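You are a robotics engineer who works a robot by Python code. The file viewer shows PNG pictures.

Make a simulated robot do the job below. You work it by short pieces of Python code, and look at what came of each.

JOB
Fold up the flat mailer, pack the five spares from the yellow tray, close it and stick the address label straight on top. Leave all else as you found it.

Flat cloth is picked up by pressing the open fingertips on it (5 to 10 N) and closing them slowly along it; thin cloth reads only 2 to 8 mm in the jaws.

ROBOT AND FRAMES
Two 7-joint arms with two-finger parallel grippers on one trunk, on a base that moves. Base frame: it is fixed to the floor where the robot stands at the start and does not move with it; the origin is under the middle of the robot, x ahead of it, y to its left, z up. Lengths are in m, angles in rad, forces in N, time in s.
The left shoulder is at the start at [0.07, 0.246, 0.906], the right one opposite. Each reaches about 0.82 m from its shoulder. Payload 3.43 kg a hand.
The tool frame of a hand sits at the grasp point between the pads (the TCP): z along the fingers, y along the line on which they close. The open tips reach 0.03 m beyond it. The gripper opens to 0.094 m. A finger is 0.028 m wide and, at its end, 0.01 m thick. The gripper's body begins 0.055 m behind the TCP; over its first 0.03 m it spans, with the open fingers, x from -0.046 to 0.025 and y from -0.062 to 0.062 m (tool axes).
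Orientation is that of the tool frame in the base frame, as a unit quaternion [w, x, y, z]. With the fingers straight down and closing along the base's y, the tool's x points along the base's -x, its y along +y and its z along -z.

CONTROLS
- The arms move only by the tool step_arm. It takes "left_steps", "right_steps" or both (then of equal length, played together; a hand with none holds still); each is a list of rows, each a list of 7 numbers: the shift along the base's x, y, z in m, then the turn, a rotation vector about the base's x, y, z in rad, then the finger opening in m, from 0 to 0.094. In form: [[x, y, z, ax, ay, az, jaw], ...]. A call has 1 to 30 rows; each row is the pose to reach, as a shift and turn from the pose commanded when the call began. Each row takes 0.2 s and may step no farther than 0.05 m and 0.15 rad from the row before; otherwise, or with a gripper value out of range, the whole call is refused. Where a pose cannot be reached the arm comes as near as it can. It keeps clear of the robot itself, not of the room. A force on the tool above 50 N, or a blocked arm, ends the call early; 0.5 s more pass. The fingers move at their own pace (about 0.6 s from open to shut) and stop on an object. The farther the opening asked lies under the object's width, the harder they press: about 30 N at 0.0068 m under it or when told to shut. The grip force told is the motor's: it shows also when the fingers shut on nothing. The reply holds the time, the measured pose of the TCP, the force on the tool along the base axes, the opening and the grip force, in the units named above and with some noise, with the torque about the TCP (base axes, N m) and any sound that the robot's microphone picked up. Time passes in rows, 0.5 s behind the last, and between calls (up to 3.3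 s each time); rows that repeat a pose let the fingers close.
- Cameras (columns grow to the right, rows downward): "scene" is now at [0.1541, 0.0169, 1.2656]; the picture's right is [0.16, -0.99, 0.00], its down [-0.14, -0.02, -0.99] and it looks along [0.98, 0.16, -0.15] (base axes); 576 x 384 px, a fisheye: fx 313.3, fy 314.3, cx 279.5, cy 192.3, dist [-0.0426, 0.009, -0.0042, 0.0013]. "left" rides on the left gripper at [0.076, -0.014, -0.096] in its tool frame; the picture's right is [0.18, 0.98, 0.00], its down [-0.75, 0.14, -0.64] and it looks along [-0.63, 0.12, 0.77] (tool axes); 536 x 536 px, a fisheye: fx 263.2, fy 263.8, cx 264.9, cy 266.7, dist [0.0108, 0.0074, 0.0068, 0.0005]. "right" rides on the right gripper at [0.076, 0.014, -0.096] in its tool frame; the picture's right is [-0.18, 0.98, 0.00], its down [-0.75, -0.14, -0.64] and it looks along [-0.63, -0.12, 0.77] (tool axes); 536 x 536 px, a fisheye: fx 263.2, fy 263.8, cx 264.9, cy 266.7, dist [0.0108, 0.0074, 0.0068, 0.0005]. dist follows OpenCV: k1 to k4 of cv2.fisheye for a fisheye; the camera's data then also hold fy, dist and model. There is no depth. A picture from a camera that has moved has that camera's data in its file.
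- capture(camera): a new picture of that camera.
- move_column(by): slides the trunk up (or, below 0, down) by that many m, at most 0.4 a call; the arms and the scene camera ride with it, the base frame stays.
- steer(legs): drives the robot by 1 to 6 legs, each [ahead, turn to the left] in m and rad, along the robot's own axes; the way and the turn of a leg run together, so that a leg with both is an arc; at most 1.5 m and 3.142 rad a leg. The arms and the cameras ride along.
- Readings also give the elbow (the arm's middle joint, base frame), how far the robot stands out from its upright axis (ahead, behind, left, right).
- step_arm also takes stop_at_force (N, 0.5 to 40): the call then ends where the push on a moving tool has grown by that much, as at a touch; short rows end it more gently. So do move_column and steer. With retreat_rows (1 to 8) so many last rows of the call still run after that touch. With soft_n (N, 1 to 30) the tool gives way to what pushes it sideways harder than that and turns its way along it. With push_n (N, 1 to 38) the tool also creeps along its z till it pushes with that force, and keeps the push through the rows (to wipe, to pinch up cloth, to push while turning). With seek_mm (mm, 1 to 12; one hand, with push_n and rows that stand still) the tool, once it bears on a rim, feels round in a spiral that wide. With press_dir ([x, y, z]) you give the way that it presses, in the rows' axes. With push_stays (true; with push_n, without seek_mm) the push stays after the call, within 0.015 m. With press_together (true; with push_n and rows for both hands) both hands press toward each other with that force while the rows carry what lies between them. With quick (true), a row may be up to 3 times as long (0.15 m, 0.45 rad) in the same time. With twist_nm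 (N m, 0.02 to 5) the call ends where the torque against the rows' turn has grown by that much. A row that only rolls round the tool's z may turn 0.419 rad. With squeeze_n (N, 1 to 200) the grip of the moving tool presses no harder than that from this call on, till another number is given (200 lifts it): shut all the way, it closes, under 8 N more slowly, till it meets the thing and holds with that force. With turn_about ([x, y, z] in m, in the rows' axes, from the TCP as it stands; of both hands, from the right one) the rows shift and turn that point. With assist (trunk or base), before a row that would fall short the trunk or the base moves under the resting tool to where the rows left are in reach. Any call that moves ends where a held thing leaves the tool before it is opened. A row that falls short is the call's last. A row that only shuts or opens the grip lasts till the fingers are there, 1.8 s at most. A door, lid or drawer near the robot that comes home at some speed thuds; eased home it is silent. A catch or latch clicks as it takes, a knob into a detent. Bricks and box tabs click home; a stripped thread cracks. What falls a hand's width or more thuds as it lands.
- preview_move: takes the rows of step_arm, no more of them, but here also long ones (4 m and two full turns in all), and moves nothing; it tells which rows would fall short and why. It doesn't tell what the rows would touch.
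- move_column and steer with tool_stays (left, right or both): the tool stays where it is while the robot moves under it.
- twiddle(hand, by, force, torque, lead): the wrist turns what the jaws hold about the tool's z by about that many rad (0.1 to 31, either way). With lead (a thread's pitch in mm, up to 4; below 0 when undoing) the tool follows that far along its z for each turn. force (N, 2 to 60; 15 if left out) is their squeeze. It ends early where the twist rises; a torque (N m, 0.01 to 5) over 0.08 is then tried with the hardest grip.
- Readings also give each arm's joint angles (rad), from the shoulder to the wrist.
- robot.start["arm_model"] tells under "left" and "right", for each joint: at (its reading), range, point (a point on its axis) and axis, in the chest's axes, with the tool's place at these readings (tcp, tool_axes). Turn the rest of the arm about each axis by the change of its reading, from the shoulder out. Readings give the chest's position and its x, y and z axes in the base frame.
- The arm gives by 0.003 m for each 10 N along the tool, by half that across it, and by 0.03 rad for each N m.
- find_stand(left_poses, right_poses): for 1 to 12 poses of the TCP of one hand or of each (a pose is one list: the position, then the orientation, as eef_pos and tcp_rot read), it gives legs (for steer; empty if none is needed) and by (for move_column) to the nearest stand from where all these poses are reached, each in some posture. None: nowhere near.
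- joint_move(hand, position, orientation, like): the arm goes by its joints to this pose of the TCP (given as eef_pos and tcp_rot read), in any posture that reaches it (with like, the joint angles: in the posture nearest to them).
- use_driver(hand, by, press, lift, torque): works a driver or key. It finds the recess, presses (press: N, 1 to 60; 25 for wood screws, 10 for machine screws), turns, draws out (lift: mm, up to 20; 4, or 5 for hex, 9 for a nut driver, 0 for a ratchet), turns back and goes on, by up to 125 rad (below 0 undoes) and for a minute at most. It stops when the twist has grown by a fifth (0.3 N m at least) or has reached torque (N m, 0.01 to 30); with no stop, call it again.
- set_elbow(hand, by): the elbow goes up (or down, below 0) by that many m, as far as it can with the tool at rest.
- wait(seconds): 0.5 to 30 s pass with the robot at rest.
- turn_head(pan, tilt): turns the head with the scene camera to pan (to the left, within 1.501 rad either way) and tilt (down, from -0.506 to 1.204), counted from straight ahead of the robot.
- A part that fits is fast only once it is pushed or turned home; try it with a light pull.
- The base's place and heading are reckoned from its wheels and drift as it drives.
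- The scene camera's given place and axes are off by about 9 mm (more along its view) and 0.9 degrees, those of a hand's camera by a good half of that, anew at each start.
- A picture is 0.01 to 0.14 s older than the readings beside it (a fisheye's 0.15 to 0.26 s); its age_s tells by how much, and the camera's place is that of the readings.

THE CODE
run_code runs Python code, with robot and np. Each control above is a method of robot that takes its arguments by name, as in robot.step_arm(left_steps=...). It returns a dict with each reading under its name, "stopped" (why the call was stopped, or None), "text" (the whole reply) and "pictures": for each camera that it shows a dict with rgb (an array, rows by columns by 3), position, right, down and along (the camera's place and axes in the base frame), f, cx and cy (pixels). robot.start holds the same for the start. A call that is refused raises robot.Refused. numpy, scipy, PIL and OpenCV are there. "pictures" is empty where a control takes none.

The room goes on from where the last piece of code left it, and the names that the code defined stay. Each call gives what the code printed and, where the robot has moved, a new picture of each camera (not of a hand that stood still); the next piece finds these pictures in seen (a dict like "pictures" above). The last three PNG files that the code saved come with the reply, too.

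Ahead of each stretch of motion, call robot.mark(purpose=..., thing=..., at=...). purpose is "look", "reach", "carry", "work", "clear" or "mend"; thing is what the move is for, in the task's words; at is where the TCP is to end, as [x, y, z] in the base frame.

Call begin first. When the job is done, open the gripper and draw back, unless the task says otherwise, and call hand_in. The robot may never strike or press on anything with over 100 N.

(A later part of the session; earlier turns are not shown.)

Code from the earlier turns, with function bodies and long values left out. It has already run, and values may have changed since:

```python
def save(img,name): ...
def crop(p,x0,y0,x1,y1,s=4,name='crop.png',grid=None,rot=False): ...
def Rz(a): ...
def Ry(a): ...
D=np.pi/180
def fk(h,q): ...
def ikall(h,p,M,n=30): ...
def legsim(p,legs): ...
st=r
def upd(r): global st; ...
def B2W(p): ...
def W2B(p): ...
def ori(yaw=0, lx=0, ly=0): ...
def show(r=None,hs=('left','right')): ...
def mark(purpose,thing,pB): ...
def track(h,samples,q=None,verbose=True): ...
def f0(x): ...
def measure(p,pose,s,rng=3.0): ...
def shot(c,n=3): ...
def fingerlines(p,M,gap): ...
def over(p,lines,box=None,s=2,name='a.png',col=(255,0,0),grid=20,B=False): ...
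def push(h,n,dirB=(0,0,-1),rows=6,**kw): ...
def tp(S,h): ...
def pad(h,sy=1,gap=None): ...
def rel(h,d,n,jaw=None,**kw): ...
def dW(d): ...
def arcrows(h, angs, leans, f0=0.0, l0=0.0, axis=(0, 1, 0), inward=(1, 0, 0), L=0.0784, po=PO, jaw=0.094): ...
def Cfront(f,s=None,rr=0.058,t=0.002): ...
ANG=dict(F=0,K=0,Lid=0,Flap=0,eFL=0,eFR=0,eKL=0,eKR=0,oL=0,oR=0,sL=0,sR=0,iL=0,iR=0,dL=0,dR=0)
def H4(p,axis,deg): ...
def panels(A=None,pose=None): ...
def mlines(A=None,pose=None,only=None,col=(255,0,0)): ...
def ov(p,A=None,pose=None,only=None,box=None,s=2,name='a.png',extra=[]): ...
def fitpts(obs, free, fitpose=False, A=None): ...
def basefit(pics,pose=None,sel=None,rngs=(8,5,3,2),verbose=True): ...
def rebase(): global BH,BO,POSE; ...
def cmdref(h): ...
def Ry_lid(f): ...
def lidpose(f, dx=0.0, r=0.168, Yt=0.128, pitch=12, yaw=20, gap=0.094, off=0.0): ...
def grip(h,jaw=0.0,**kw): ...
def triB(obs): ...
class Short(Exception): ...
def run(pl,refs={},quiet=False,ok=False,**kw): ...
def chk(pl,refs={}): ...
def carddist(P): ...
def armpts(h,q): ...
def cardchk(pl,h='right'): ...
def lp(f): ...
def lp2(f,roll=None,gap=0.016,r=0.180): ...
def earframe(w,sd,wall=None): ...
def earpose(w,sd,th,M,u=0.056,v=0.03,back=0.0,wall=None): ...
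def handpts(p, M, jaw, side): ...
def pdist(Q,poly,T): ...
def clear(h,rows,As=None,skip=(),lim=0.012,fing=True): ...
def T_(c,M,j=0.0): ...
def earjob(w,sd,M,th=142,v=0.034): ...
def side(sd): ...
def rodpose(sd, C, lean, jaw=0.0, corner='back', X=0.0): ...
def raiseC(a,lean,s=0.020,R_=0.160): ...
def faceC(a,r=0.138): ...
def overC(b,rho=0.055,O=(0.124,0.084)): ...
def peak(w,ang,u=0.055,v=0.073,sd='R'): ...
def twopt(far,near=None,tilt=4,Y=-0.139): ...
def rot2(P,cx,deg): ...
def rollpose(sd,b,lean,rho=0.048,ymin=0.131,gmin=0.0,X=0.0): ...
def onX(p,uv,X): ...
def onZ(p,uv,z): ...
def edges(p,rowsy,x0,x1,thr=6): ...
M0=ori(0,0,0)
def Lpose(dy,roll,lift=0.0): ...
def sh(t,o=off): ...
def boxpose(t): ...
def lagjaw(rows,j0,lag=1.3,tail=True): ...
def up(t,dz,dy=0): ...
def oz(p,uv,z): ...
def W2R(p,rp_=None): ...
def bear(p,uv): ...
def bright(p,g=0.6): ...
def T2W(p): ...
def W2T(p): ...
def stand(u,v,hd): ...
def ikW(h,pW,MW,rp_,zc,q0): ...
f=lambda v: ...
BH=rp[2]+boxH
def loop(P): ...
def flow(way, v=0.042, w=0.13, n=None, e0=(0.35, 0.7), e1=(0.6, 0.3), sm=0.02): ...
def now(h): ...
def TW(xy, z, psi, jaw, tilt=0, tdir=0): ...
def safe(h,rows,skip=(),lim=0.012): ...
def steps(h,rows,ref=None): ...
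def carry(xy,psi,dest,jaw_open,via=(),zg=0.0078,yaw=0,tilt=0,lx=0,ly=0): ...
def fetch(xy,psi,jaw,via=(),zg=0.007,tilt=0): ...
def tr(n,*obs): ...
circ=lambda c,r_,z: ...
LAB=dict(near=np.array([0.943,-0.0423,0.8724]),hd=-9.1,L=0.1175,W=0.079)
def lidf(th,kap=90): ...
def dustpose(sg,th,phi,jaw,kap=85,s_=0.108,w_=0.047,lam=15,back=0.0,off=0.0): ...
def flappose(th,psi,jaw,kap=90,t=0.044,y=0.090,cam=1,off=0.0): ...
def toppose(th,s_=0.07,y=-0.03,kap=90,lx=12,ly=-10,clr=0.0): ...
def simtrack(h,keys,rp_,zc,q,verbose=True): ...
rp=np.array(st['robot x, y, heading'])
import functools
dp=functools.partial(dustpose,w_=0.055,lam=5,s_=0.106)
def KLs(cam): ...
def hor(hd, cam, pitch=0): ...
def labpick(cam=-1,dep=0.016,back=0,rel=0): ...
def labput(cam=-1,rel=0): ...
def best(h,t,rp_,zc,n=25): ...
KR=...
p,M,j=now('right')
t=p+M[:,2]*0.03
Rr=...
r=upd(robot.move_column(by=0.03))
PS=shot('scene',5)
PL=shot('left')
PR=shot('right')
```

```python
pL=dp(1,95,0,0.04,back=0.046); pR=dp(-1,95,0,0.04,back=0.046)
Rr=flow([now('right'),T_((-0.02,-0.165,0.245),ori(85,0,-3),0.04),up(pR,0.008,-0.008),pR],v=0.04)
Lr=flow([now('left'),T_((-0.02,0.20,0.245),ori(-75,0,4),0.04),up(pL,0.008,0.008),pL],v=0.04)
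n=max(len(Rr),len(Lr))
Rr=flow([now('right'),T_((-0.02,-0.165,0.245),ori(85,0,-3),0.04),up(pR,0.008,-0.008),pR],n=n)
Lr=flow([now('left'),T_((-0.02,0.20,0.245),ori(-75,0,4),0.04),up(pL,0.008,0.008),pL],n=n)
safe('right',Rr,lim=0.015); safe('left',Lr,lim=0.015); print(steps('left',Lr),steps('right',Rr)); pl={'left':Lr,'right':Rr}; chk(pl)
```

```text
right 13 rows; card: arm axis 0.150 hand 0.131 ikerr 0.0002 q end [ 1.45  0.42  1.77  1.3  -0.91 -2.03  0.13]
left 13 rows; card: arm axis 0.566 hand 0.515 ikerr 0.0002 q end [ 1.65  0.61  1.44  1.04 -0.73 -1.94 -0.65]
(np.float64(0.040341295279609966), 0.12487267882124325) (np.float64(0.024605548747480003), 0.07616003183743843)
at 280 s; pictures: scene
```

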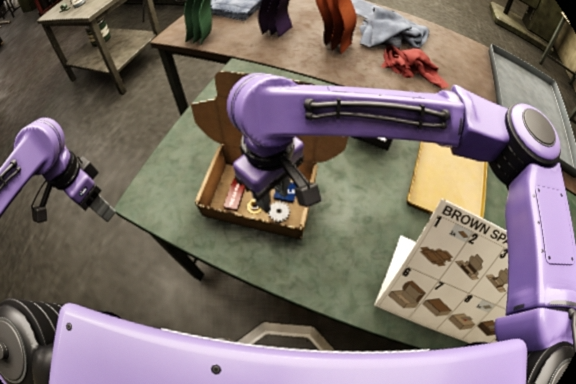

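```python
mark('reach','side flaps of the lid',dp(-1,95,0,0.03)[0])
r=run(pl)
PS=shot('scene',5); PL=shot('left'); PR=shot('right')
ov(PS,box=(160,60,460,290),s=4,name='a.png'); ov(PL,box=(80,100,420,380),s=3,name='b.png'); ov(PR,box=(120,100,460,380),s=3,name='c.png')
```

```text
t 282.8 stopped: None
left tcp [0.1037 0.176  0.2617] tip [0.1011 0.1734 0.2319] z [-0.086 -0.087 -0.993] y [ 0.996 -0.003 -0.086] F [0.  0.3 0.2] M [-0.   -0.01 -0.02] gap 0.04 0.1
    q [1.679, 0.606, 1.401, 1.035, -0.707, -1.929, -0.672] elb [-0.208  0.254  0.462]
right tcp [ 0.1047 -0.1764  0.2618] tip [ 0.102 -0.174  0.232] z [-0.091  0.082 -0.993] y [-0.996 -0.     0.091] F [ 0.8 -0.6  0.5] M [0.   0.03 0.02] gap 0.0401 0.1
    q [1.48, 0.414, 1.738, 1.281, -0.892, -2.023, 0.117] elb [-0.085 -0.458  0.42 ]
  >> left joints allow a turn about the tool's z of: [2.793, -4.363] | right joints allow a turn about the tool's z of: [3.84, -3.491]
at 283 s; pictures: scene, right, left, a.png, b.png, c.png
```

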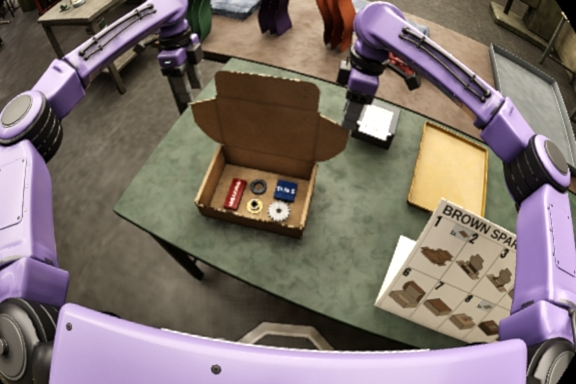

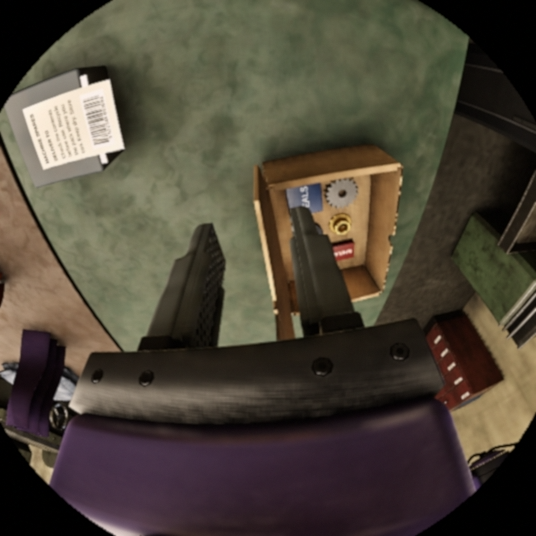

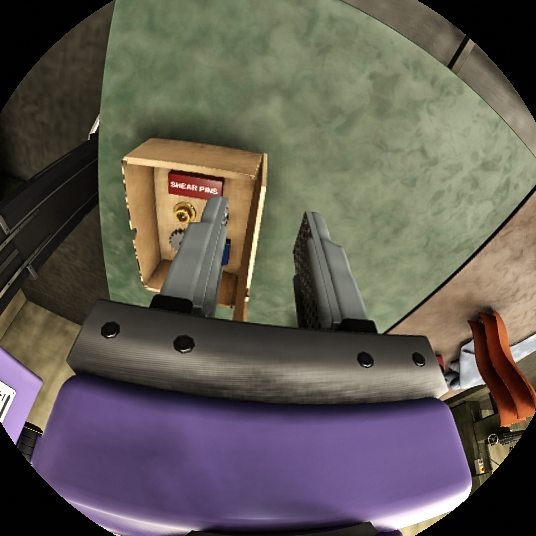

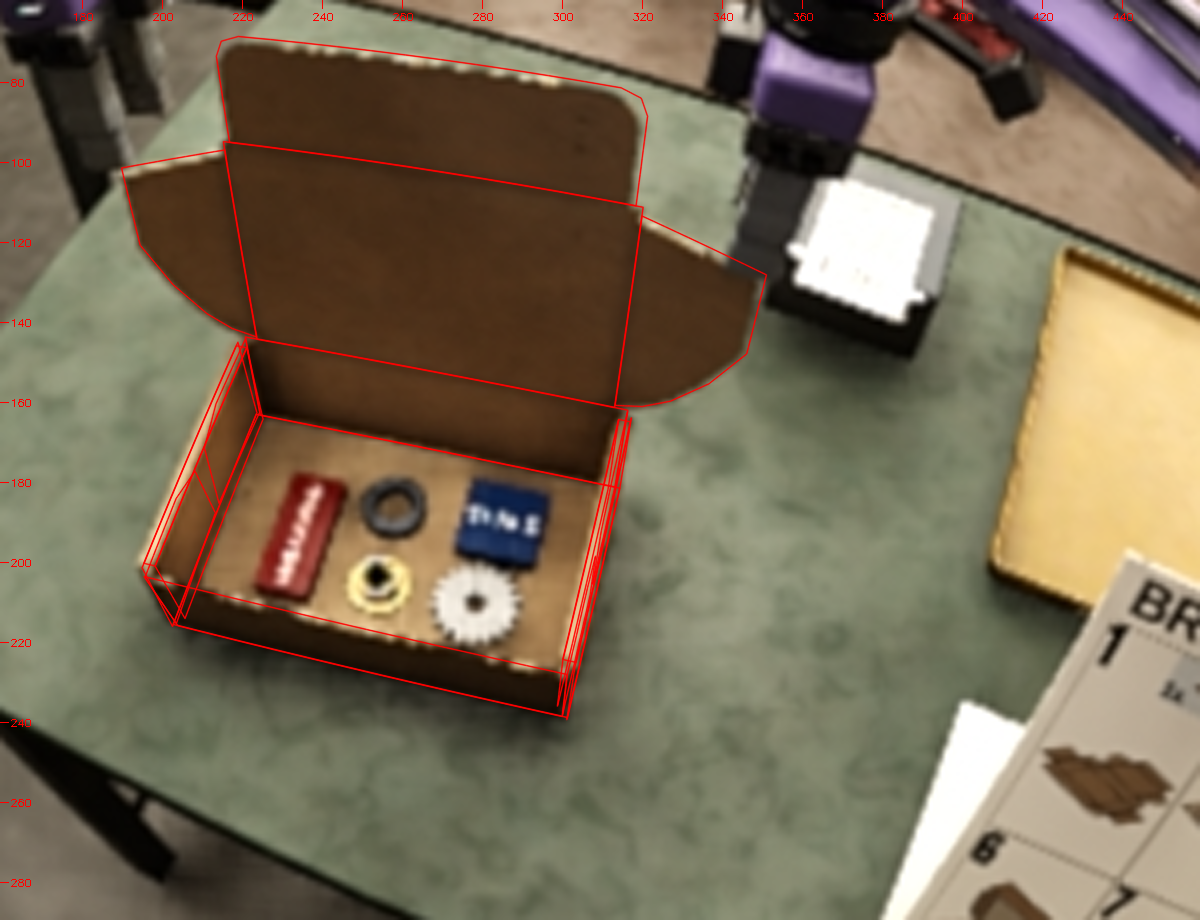

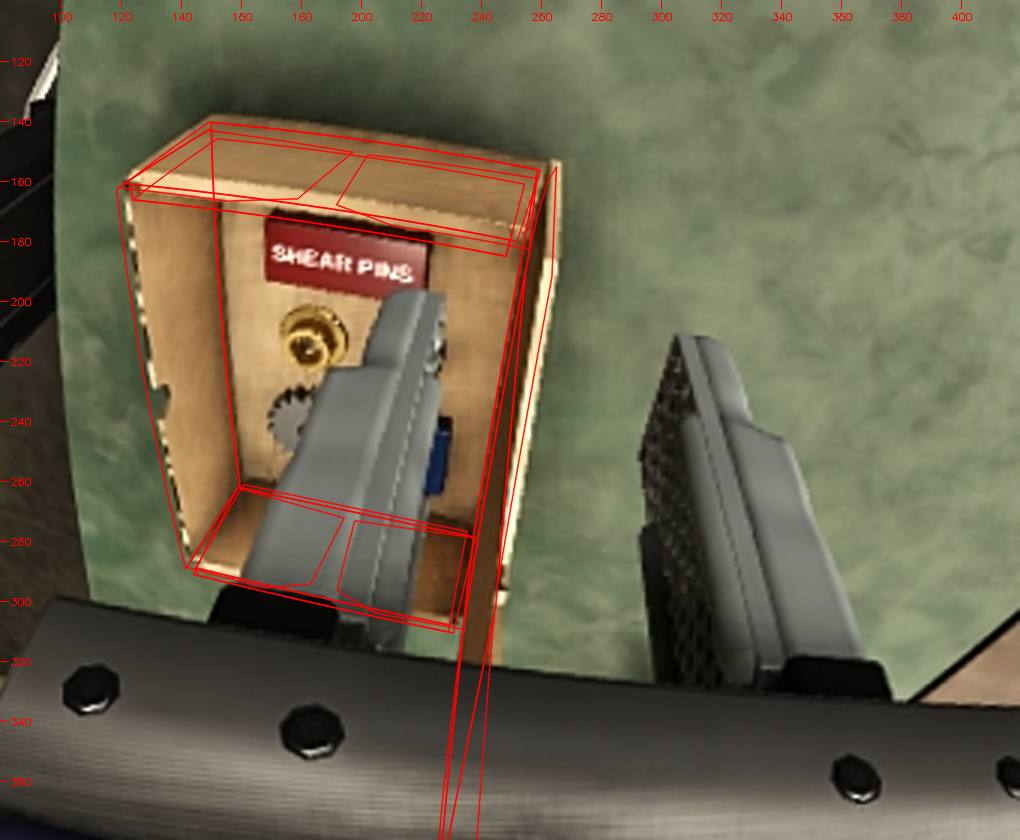

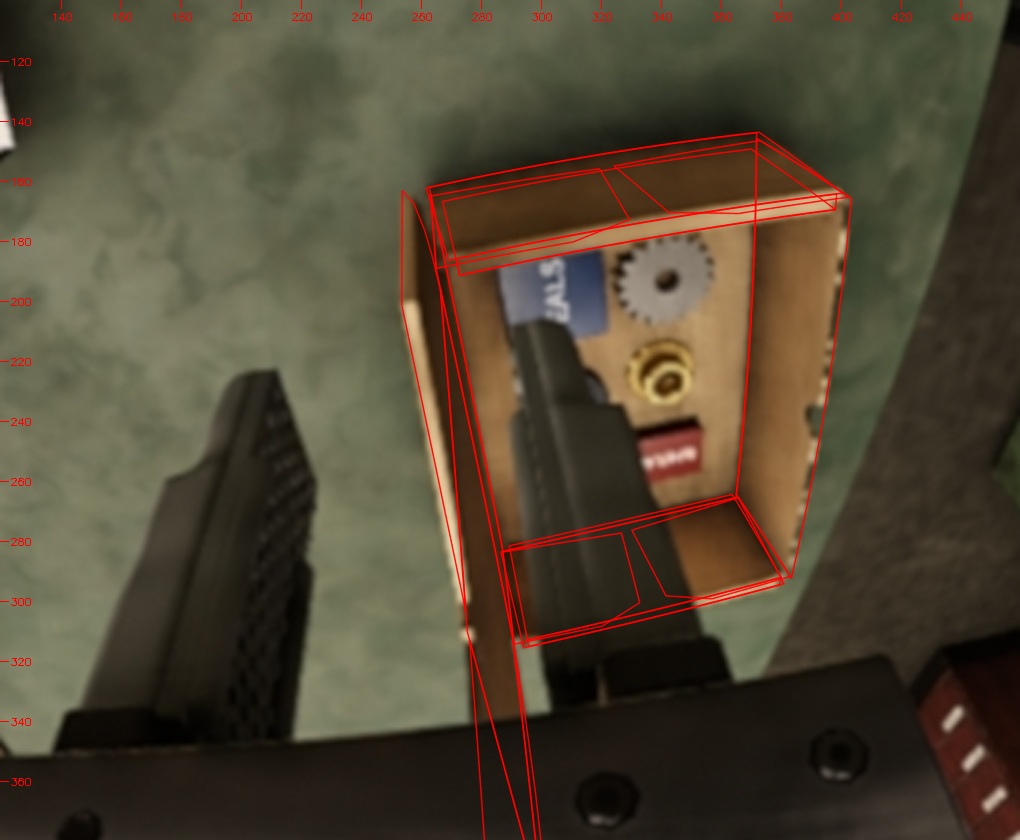

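```python
PRlab=PR
pl={h:[dp(s,95,0,0.03,back=b) for b in (0.036,0.018,0.005,0.0)]+[dp(s,95,0,0.0)] for h,s in (('left',1),('right',-1))}
r=run(pl,squeeze_n=18)
phis=[4,11,19,27,35,43,51,59,67,75,83,90,96,99]
pl={h:[dp(s,95,f,0.0) for f in phis] for h,s in (('left',1),('right',-1))}
refs={h:dp(s,95,0,0)[:2] for h,s in (('left',1),('right',-1))}
for h,s in (('left',1),('right',-1)):
    clear(h,pl[h],[{'dL':f,'dR':f} for f in phis],skip=('dL','dR'),lim=0.006)
cardchk(pl); chk(pl,refs)
```

```text
t 286.7 stopped: None
left tcp [0.101  0.1726 0.2159] tip [0.0985 0.1699 0.1861] z [-0.086 -0.089 -0.992] y [ 0.996 -0.003 -0.086] F [0.5 2.2 0.9] M [-0.07  0.01 -0.03] gap 0.0063 18.6
    q [1.59, 0.616, 1.419, 1.061, -0.803, -1.831, -0.707] elb [-0.208  0.255  0.44 ]
right tcp [ 0.0996 -0.1732  0.213 ] tip [ 0.0972 -0.1704  0.1832] z [-0.082  0.093 -0.992] y [-0.997 -0.003  0.082] F [-1.2 -1.3 -0.6] M [-0.08 -0.01  0.04] gap 0.0063 24.1
    q [1.381, 0.421, 1.744, 1.312, -1.021, -1.925, 0.073] elb [-0.085 -0.46   0.393]
  >> left joints allow a turn about the tool's z of: [2.443, -4.538] | right joints allow a turn about the tool's z of: [4.014, -3.316]
row 13 ['body-Flap 0.006']
row 13 ['body-Flap 0.006']
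card clearance from arm axis 0.130 max ik err 0.0002
at 287 s; pictures: scene, right, left
```

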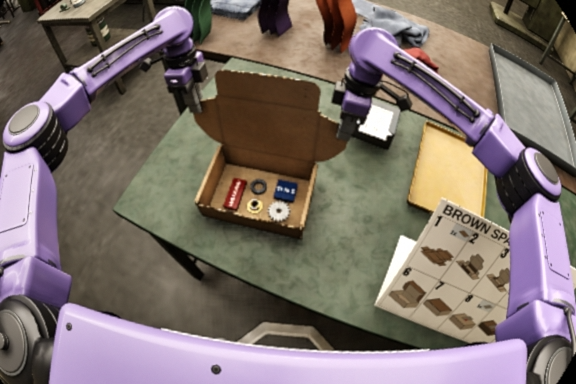

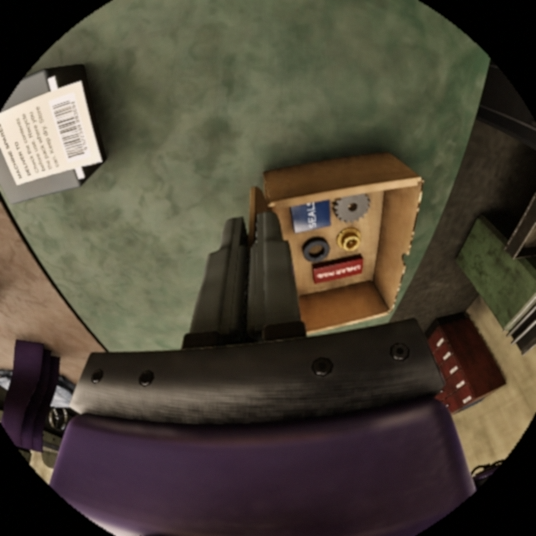

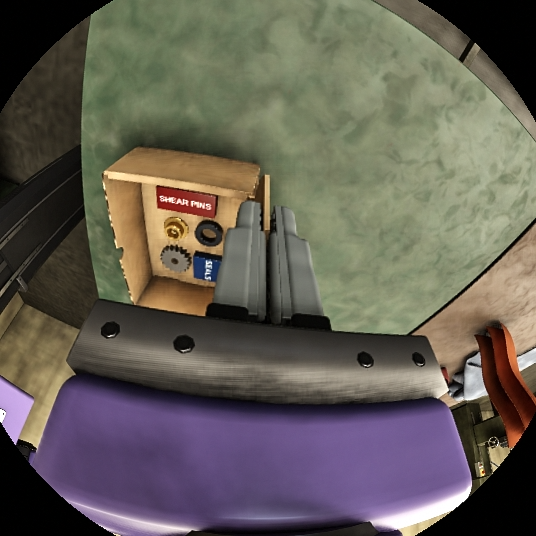

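```python
mark('work','side flaps of the lid',pl['right'][-1][0])
r=run(pl,refs)
PS=shot('scene',3); PL=shot('left'); PR=shot('right'); A={'dL':98,'dR':98}
ov(PL,A,box=(80,60,440,380),s=3,name='b.png'); ov(PR,A,box=(100,60,460,380),s=3,name='c.png')
```

```text
t 289.9 stopped: None
left tcp [0.0445 0.1062 0.2195] tip [0.0445 0.1067 0.1895] z [-0.001  0.014 -1.   ] y [-0.158  0.987  0.014] F [0.9 2.2 3.2] M [ 0.03 -0.06 -0.02] gap 0.0063 18.7
    q [1.861, 0.691, 1.096, 1.567, -0.897, -1.545, 1.262] elb [-0.231  0.277  0.496]
right tcp [ 0.0429 -0.1063  0.2188] tip [ 0.043  -0.1068  0.1888] z [ 0.004 -0.018 -1.   ] y [ 0.155  0.988 -0.018] F [-0.  -1.3 -2.7] M [ 0.    0.   -0.02] gap 0.0063 23.9
    q [1.613, 0.267, 1.426, 1.421, -0.976, -1.761, 1.995] elb [-0.078 -0.413  0.447]
  >> left joints allow a turn about the tool's z of: [4.538, -2.793] | right joints allow a turn about the tool's z of: [1.745, -5.411]
at 290 s; pictures: scene, right, left, b.png, c.png
```

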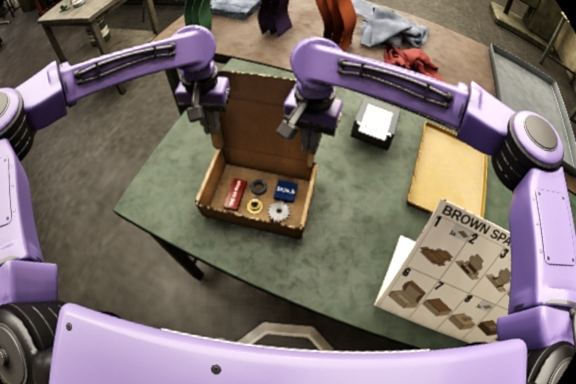

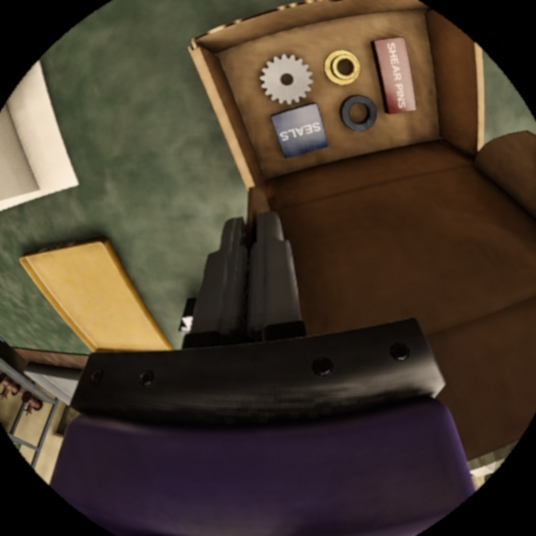

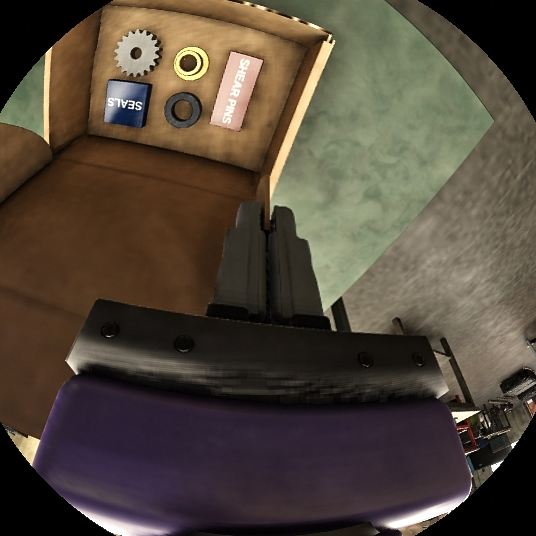

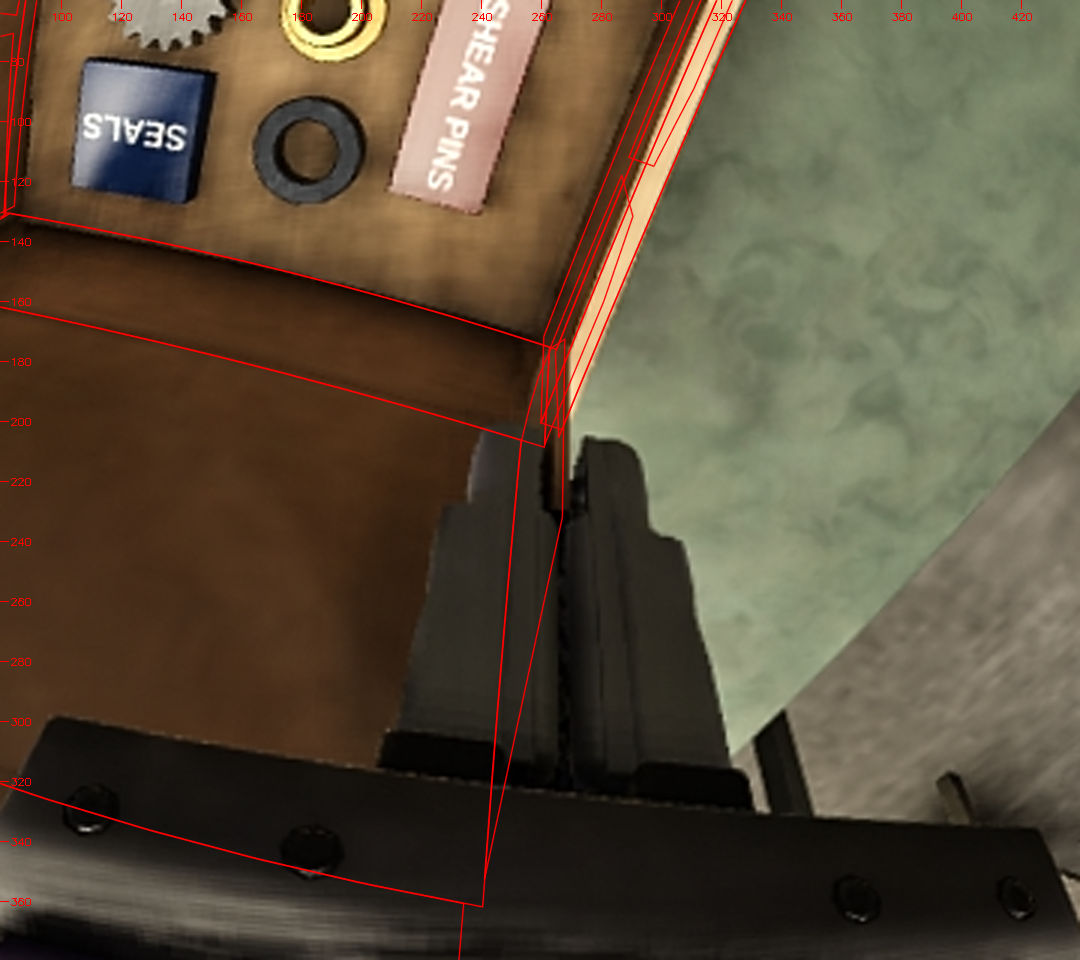

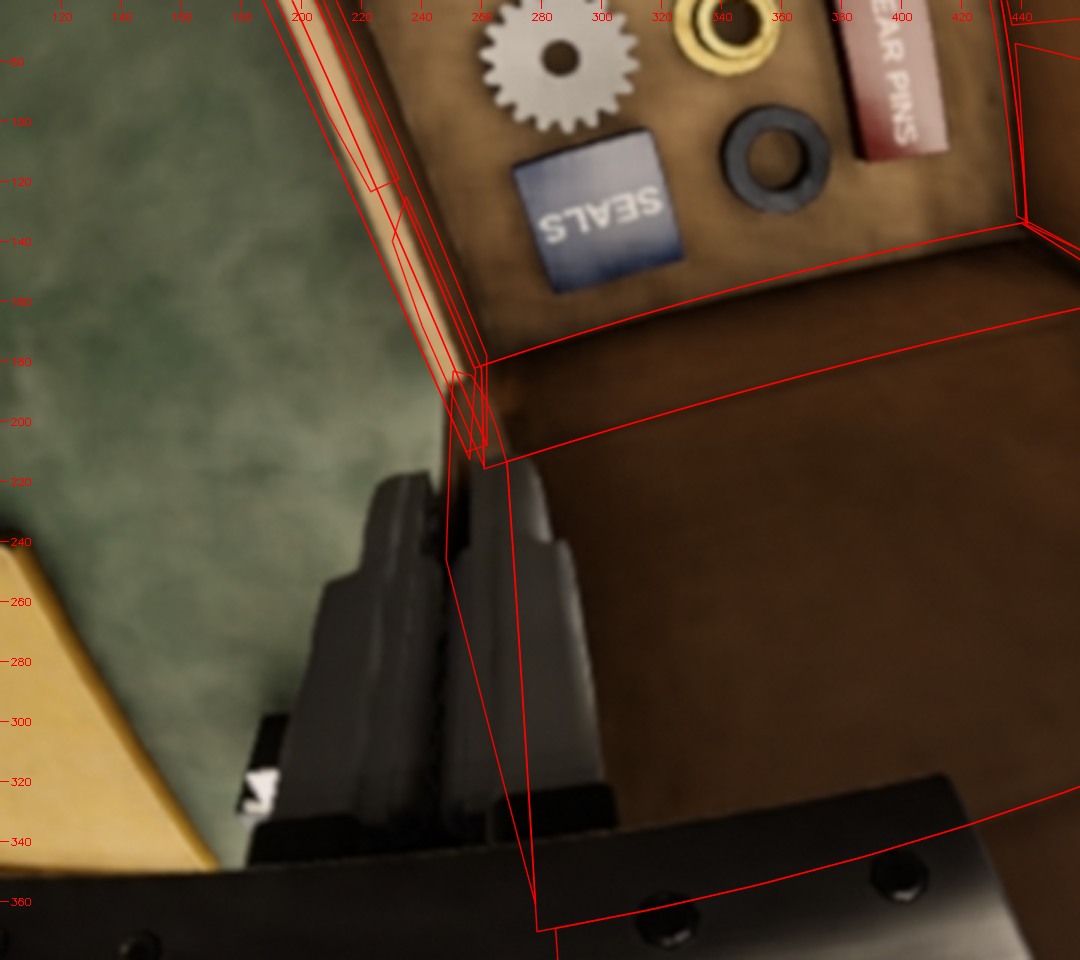

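```python
refs={h:dp(s,95,99,0)[:2] for h,s in (('left',1),('right',-1))}
seq=[(92.5,86.5),(88,88),(82,89),(76,89.5),(70,89.5),(64,89.5),(59,89.5),(56,89.5)]
pl={h:[dp(s,th,99-2*i/7,0.0,k) for i,(th,k) in enumerate(seq)] for h,s in (('left',1),('right',-1))}
cardchk(pl); chk(pl,refs)
mark('work','lid of the mailer',pl['right'][-1][0])
r=run(pl,refs)
PS=shot('scene',3); PL=shot('left'); PR=shot('right'); ANG.update(dL=97,dR=97,K=89.5,Lid=34.5)
ov(PL,box=(60,20,440,360),s=3,name='b.png'); ov(PR,box=(100,20,480,360),s=3,name='c.png')
```

```text
card clearance from arm axis 0.163 max ik err 0.0000
t 292.1 stopped: None
left tcp [-0.0409  0.1058  0.1634] tip [-0.022   0.1061  0.1401] z [ 0.632  0.01  -0.775] y [-0.106  0.992 -0.073] F [-1.8  2.2  6.6] M [-0.   -0.07  0.06] gap 0.0057 17.2
    q [1.719, 1.175, 0.956, 2.309, -2.306, -1.108, 1.838] elb [-0.343  0.355  0.444]
right tcp [-0.042  -0.1093  0.1607] tip [-0.023  -0.1098  0.1375] z [ 0.635 -0.016 -0.772] y [0.105 0.992 0.066] F [-1.8 -1.2 -2.4] M [ 0.01 -0.06 -0.02] gap 0.0063 24.3
    q [1.66, 0.192, 1.105, 1.995, -1.759, -1.763, 2.803] elb [-0.079 -0.395  0.452]
  >> left joints allow a turn about the tool's z of: [5.934, -1.222] | right joints allow a turn about the tool's z of: [0.175, -5.76]
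at 292 s; pictures: scene, right, left, b.png, c.png
```

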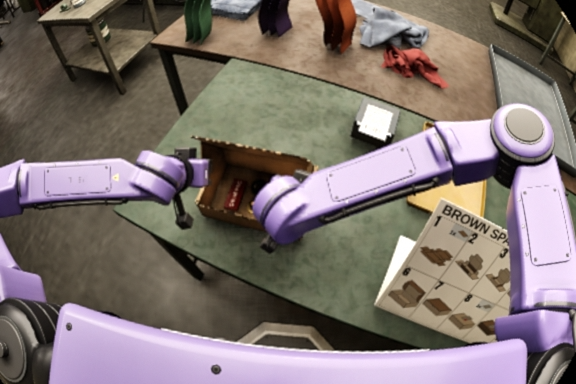

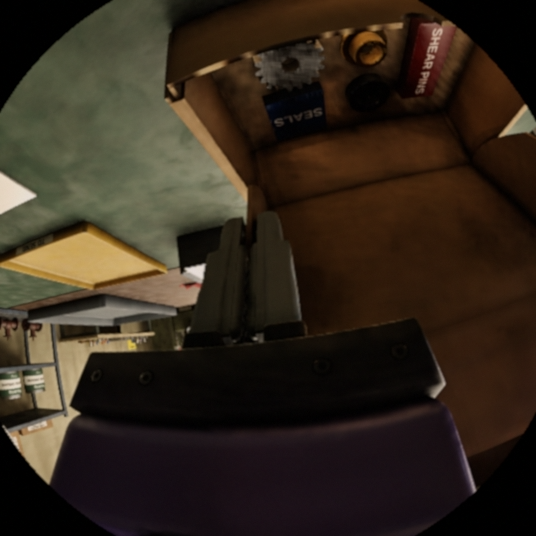

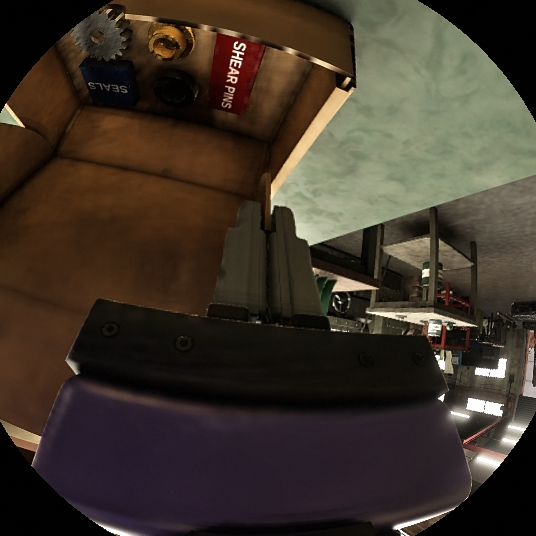

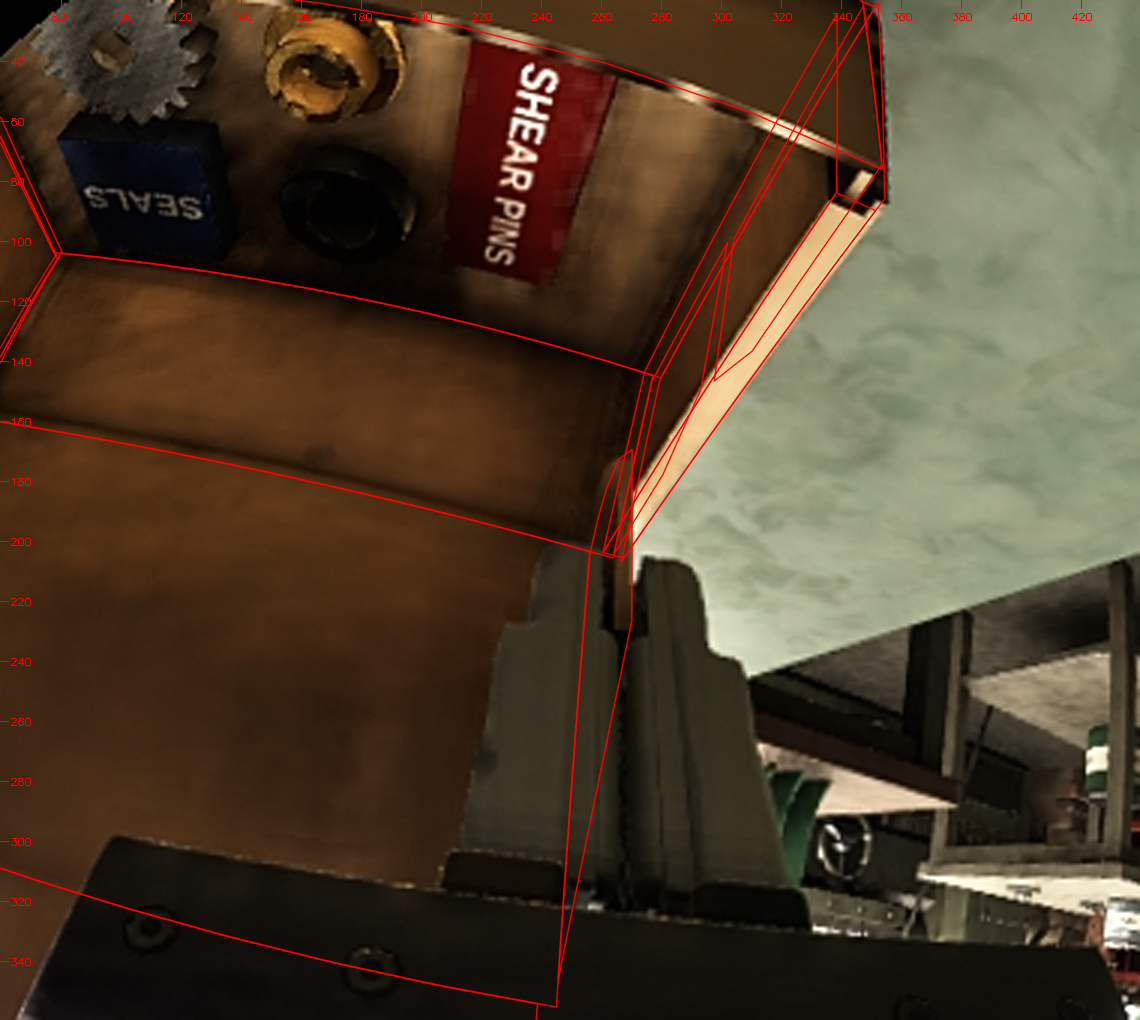

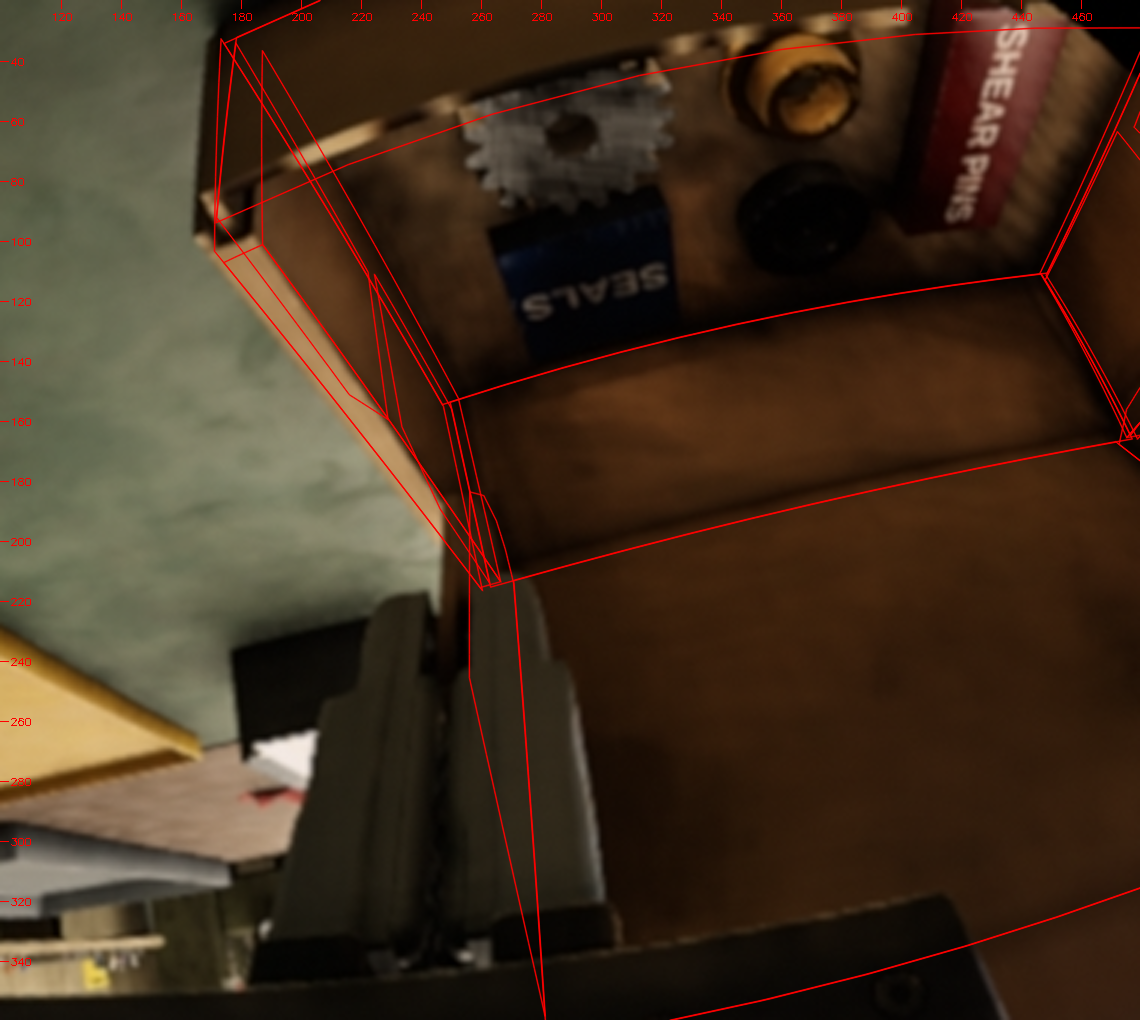

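```python
PL=shot('left',8); PR=shot('right',8)
def gam(p,g=0.5): q=dict(p); q['rgb']=bright(p,g); return q
a=crop(gam(PL),0,80,110,220,6,None,grid=20); b=crop(gam(PR),426,90,536,230,6,None,grid=20); save(np.hstack([a,b]),'a.png')
a=crop(gam(PL),235,150,305,240,8,None,grid=20); b=crop(gam(PR),215,160,285,250,8,None,grid=20); save(np.hstack([a,b]),'b.png')
```

```text
at 292 s; pictures: a.png, b.png
```

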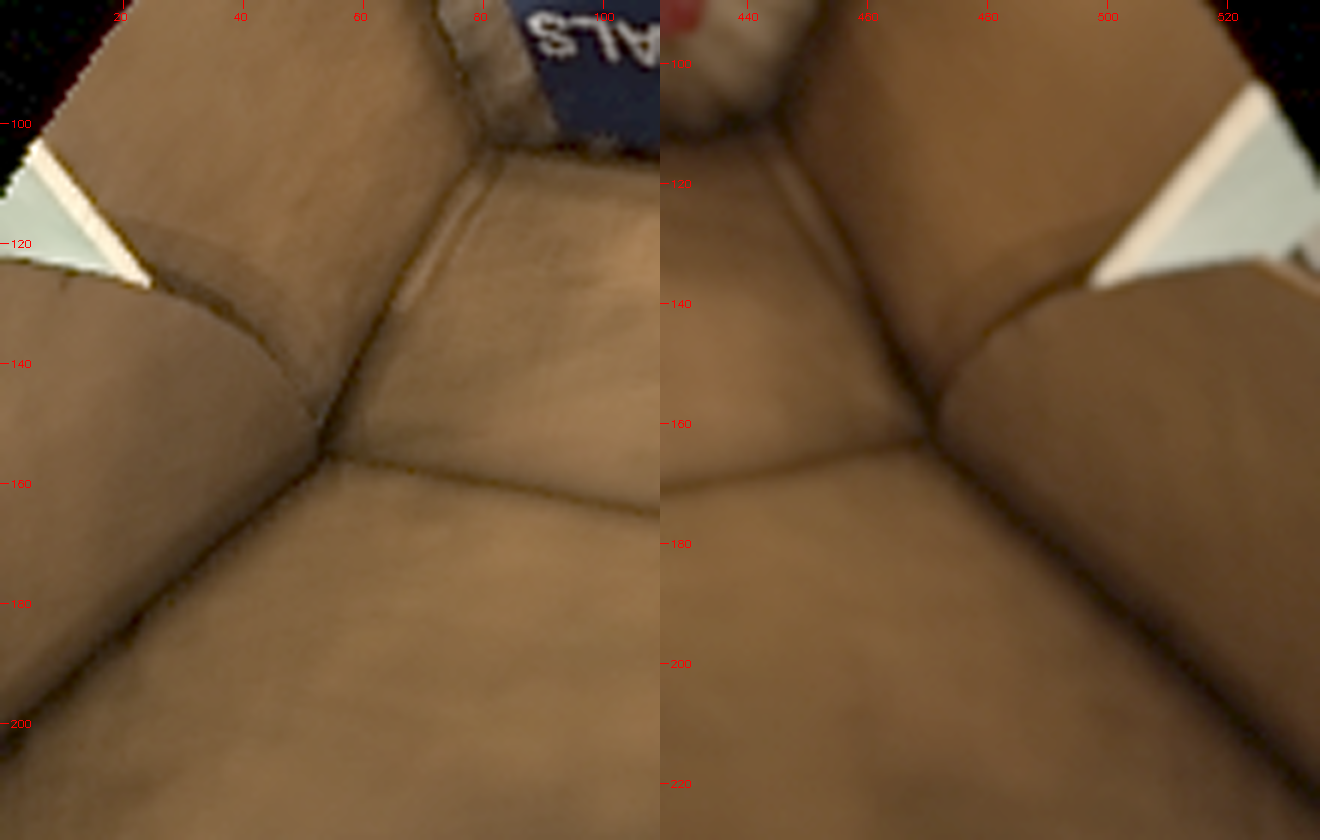

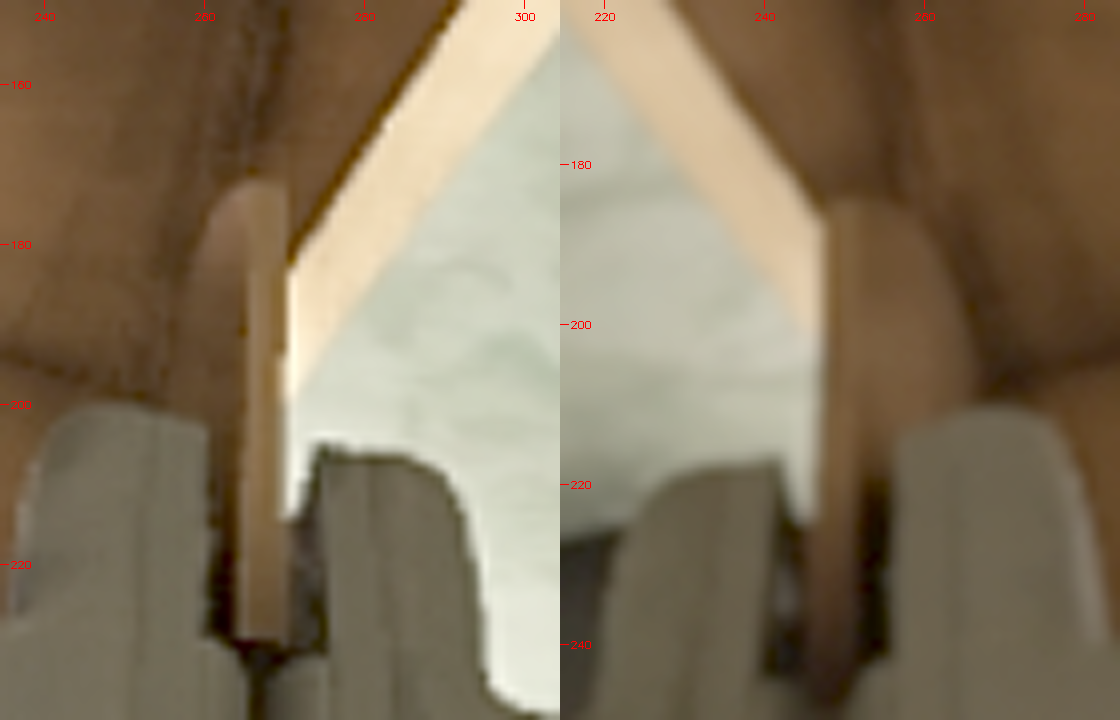

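```python
refR={'right':dp(-1,56,97,0,89.5)[:2]}
r0=dp(-1,56,97,0.0,89.5)
r1=dp(-1,56,97,0.026,89.5,off=-0.003); r2=dp(-1,56,97,0.026,89.5,off=-0.006,back=0.04)
tp=functools.partial(toppose,s_=0.085,y=-0.05,kap=89.5,ly=-16)
r3=(r2[0]+[0.005,-0.07,0.012],Rz(12*D)@Ry(8*D)@r2[1],0.02)
r4=T_((0.02,-0.185,0.205),ori(55,-5,-12),0.0)
r5=T_((0.055,-0.12,0.20),ori(82,12,-16),0.0)
r6=tp(56,lx=15,clr=0.018); r7=tp(56,lx=15,clr=-0.0005)
Rr=[r1]+flow([r1,r2,r3,r4,r5,r6,r7],v=0.035,w=0.135,sm=0.012,e1=(0.6,0.35,0.15))
safe('right',Rr,skip=('dR',),lim=0.012); print(steps('right',Rr,refR['right'])); chk({'right':Rr},refR); track('right',Rr)
print(min(pdist(handpts(*t,'right')[0],*panels({'dR':88})['dR']).min() for t in Rr[4:]))
```

```text
row 0 ['body-Flap 0.010']
row 1 ['body-Flap 0.011']
row 3 ['body-Flap 0.010']
row 19 ['fing-Lid 0.004']
row 20 ['fing-Lid 0.001']
right 21 rows; card: arm axis 0.137 hand 0.083 ikerr 0.0001 q end [ 1.45  0.12  1.49  1.04 -0.78 -1.58 -0.14]
(np.float64(0.03401786332160237), 0.13121290624671458)
right 0 [ 1.66  0.21  1.1   2.   -1.77 -1.74  2.78] err 0.0001 elb [-0.08 -0.4   0.45]
right 4 [ 1.75  0.59  1.15  2.3  -1.76 -1.58  2.38] err 0.0001 elb [-0.1  -0.51  0.48]
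right 8 [ 1.76  0.75  1.24  2.14 -1.49 -1.31  1.39] err 0.0000 elb [-0.12 -0.55  0.48]
right 12 [ 1.69  0.66  1.36  1.79 -1.05 -1.4   0.57] err 0.0000 elb [-0.11 -0.53  0.47]
right 16 [ 1.53  0.32  1.48  1.23 -0.75 -1.6  -0.03] err 0.0000 elb [-0.08 -0.43  0.43]
right 20 [ 1.45  0.12  1.49  1.04 -0.78 -1.58 -0.14] err 0.0000 elb [-0.08 -0.37  0.41]
0.029850910478261123
at 292 s; pictures: scene
```

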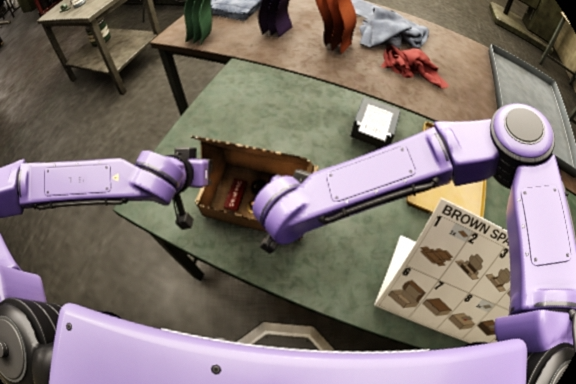

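```python
mark('reach','top of the lid',r7[0])
r=run({'right':Rr},refR); show(r,('left',))
PS=shot('scene',3); PL=shot('left',5); PR=shot('right'); ANG.update(dR=88)
ov(PR,box=(60,40,480,380),s=2,name='c.png'); crop(gam(PL),0,80,110,220,6,'b.png',grid=20)
```

```text
t 296.7 stopped: None
right tcp [ 0.0508 -0.0468  0.1804] tip [ 0.0431 -0.0385  0.1526] z [-0.255  0.277 -0.926] y [-0.967 -0.07   0.246] F [1.3 0.6 3. ] M [ 0.02 -0.01  0.  ] gap 0.0 5.6
    q [1.459, 0.143, 1.477, 1.073, -0.782, -1.555, -0.141] elb [-0.081 -0.376  0.406]
  >> right joints allow a turn about the tool's z of: [3.84, -2.967]
t 296.7 stopped: None
left tcp [-0.0425  0.1062  0.1619] tip [-0.0235  0.1065  0.1387] z [ 0.633  0.01  -0.774] y [-0.101  0.992 -0.07 ] F [-1.9 -0.4  2.9] M [-0.05 -0.21 -0.1 ] gap 0.0026 16.8
    q [1.712, 1.171, 0.953, 2.311, -2.32, -1.107, 1.843] elb [-0.346  0.353  0.444]
  >> right joints allow a turn about the tool's z of: [3.84, -2.967]
at 297 s; pictures: scene, right, left, c.png, b.png
```

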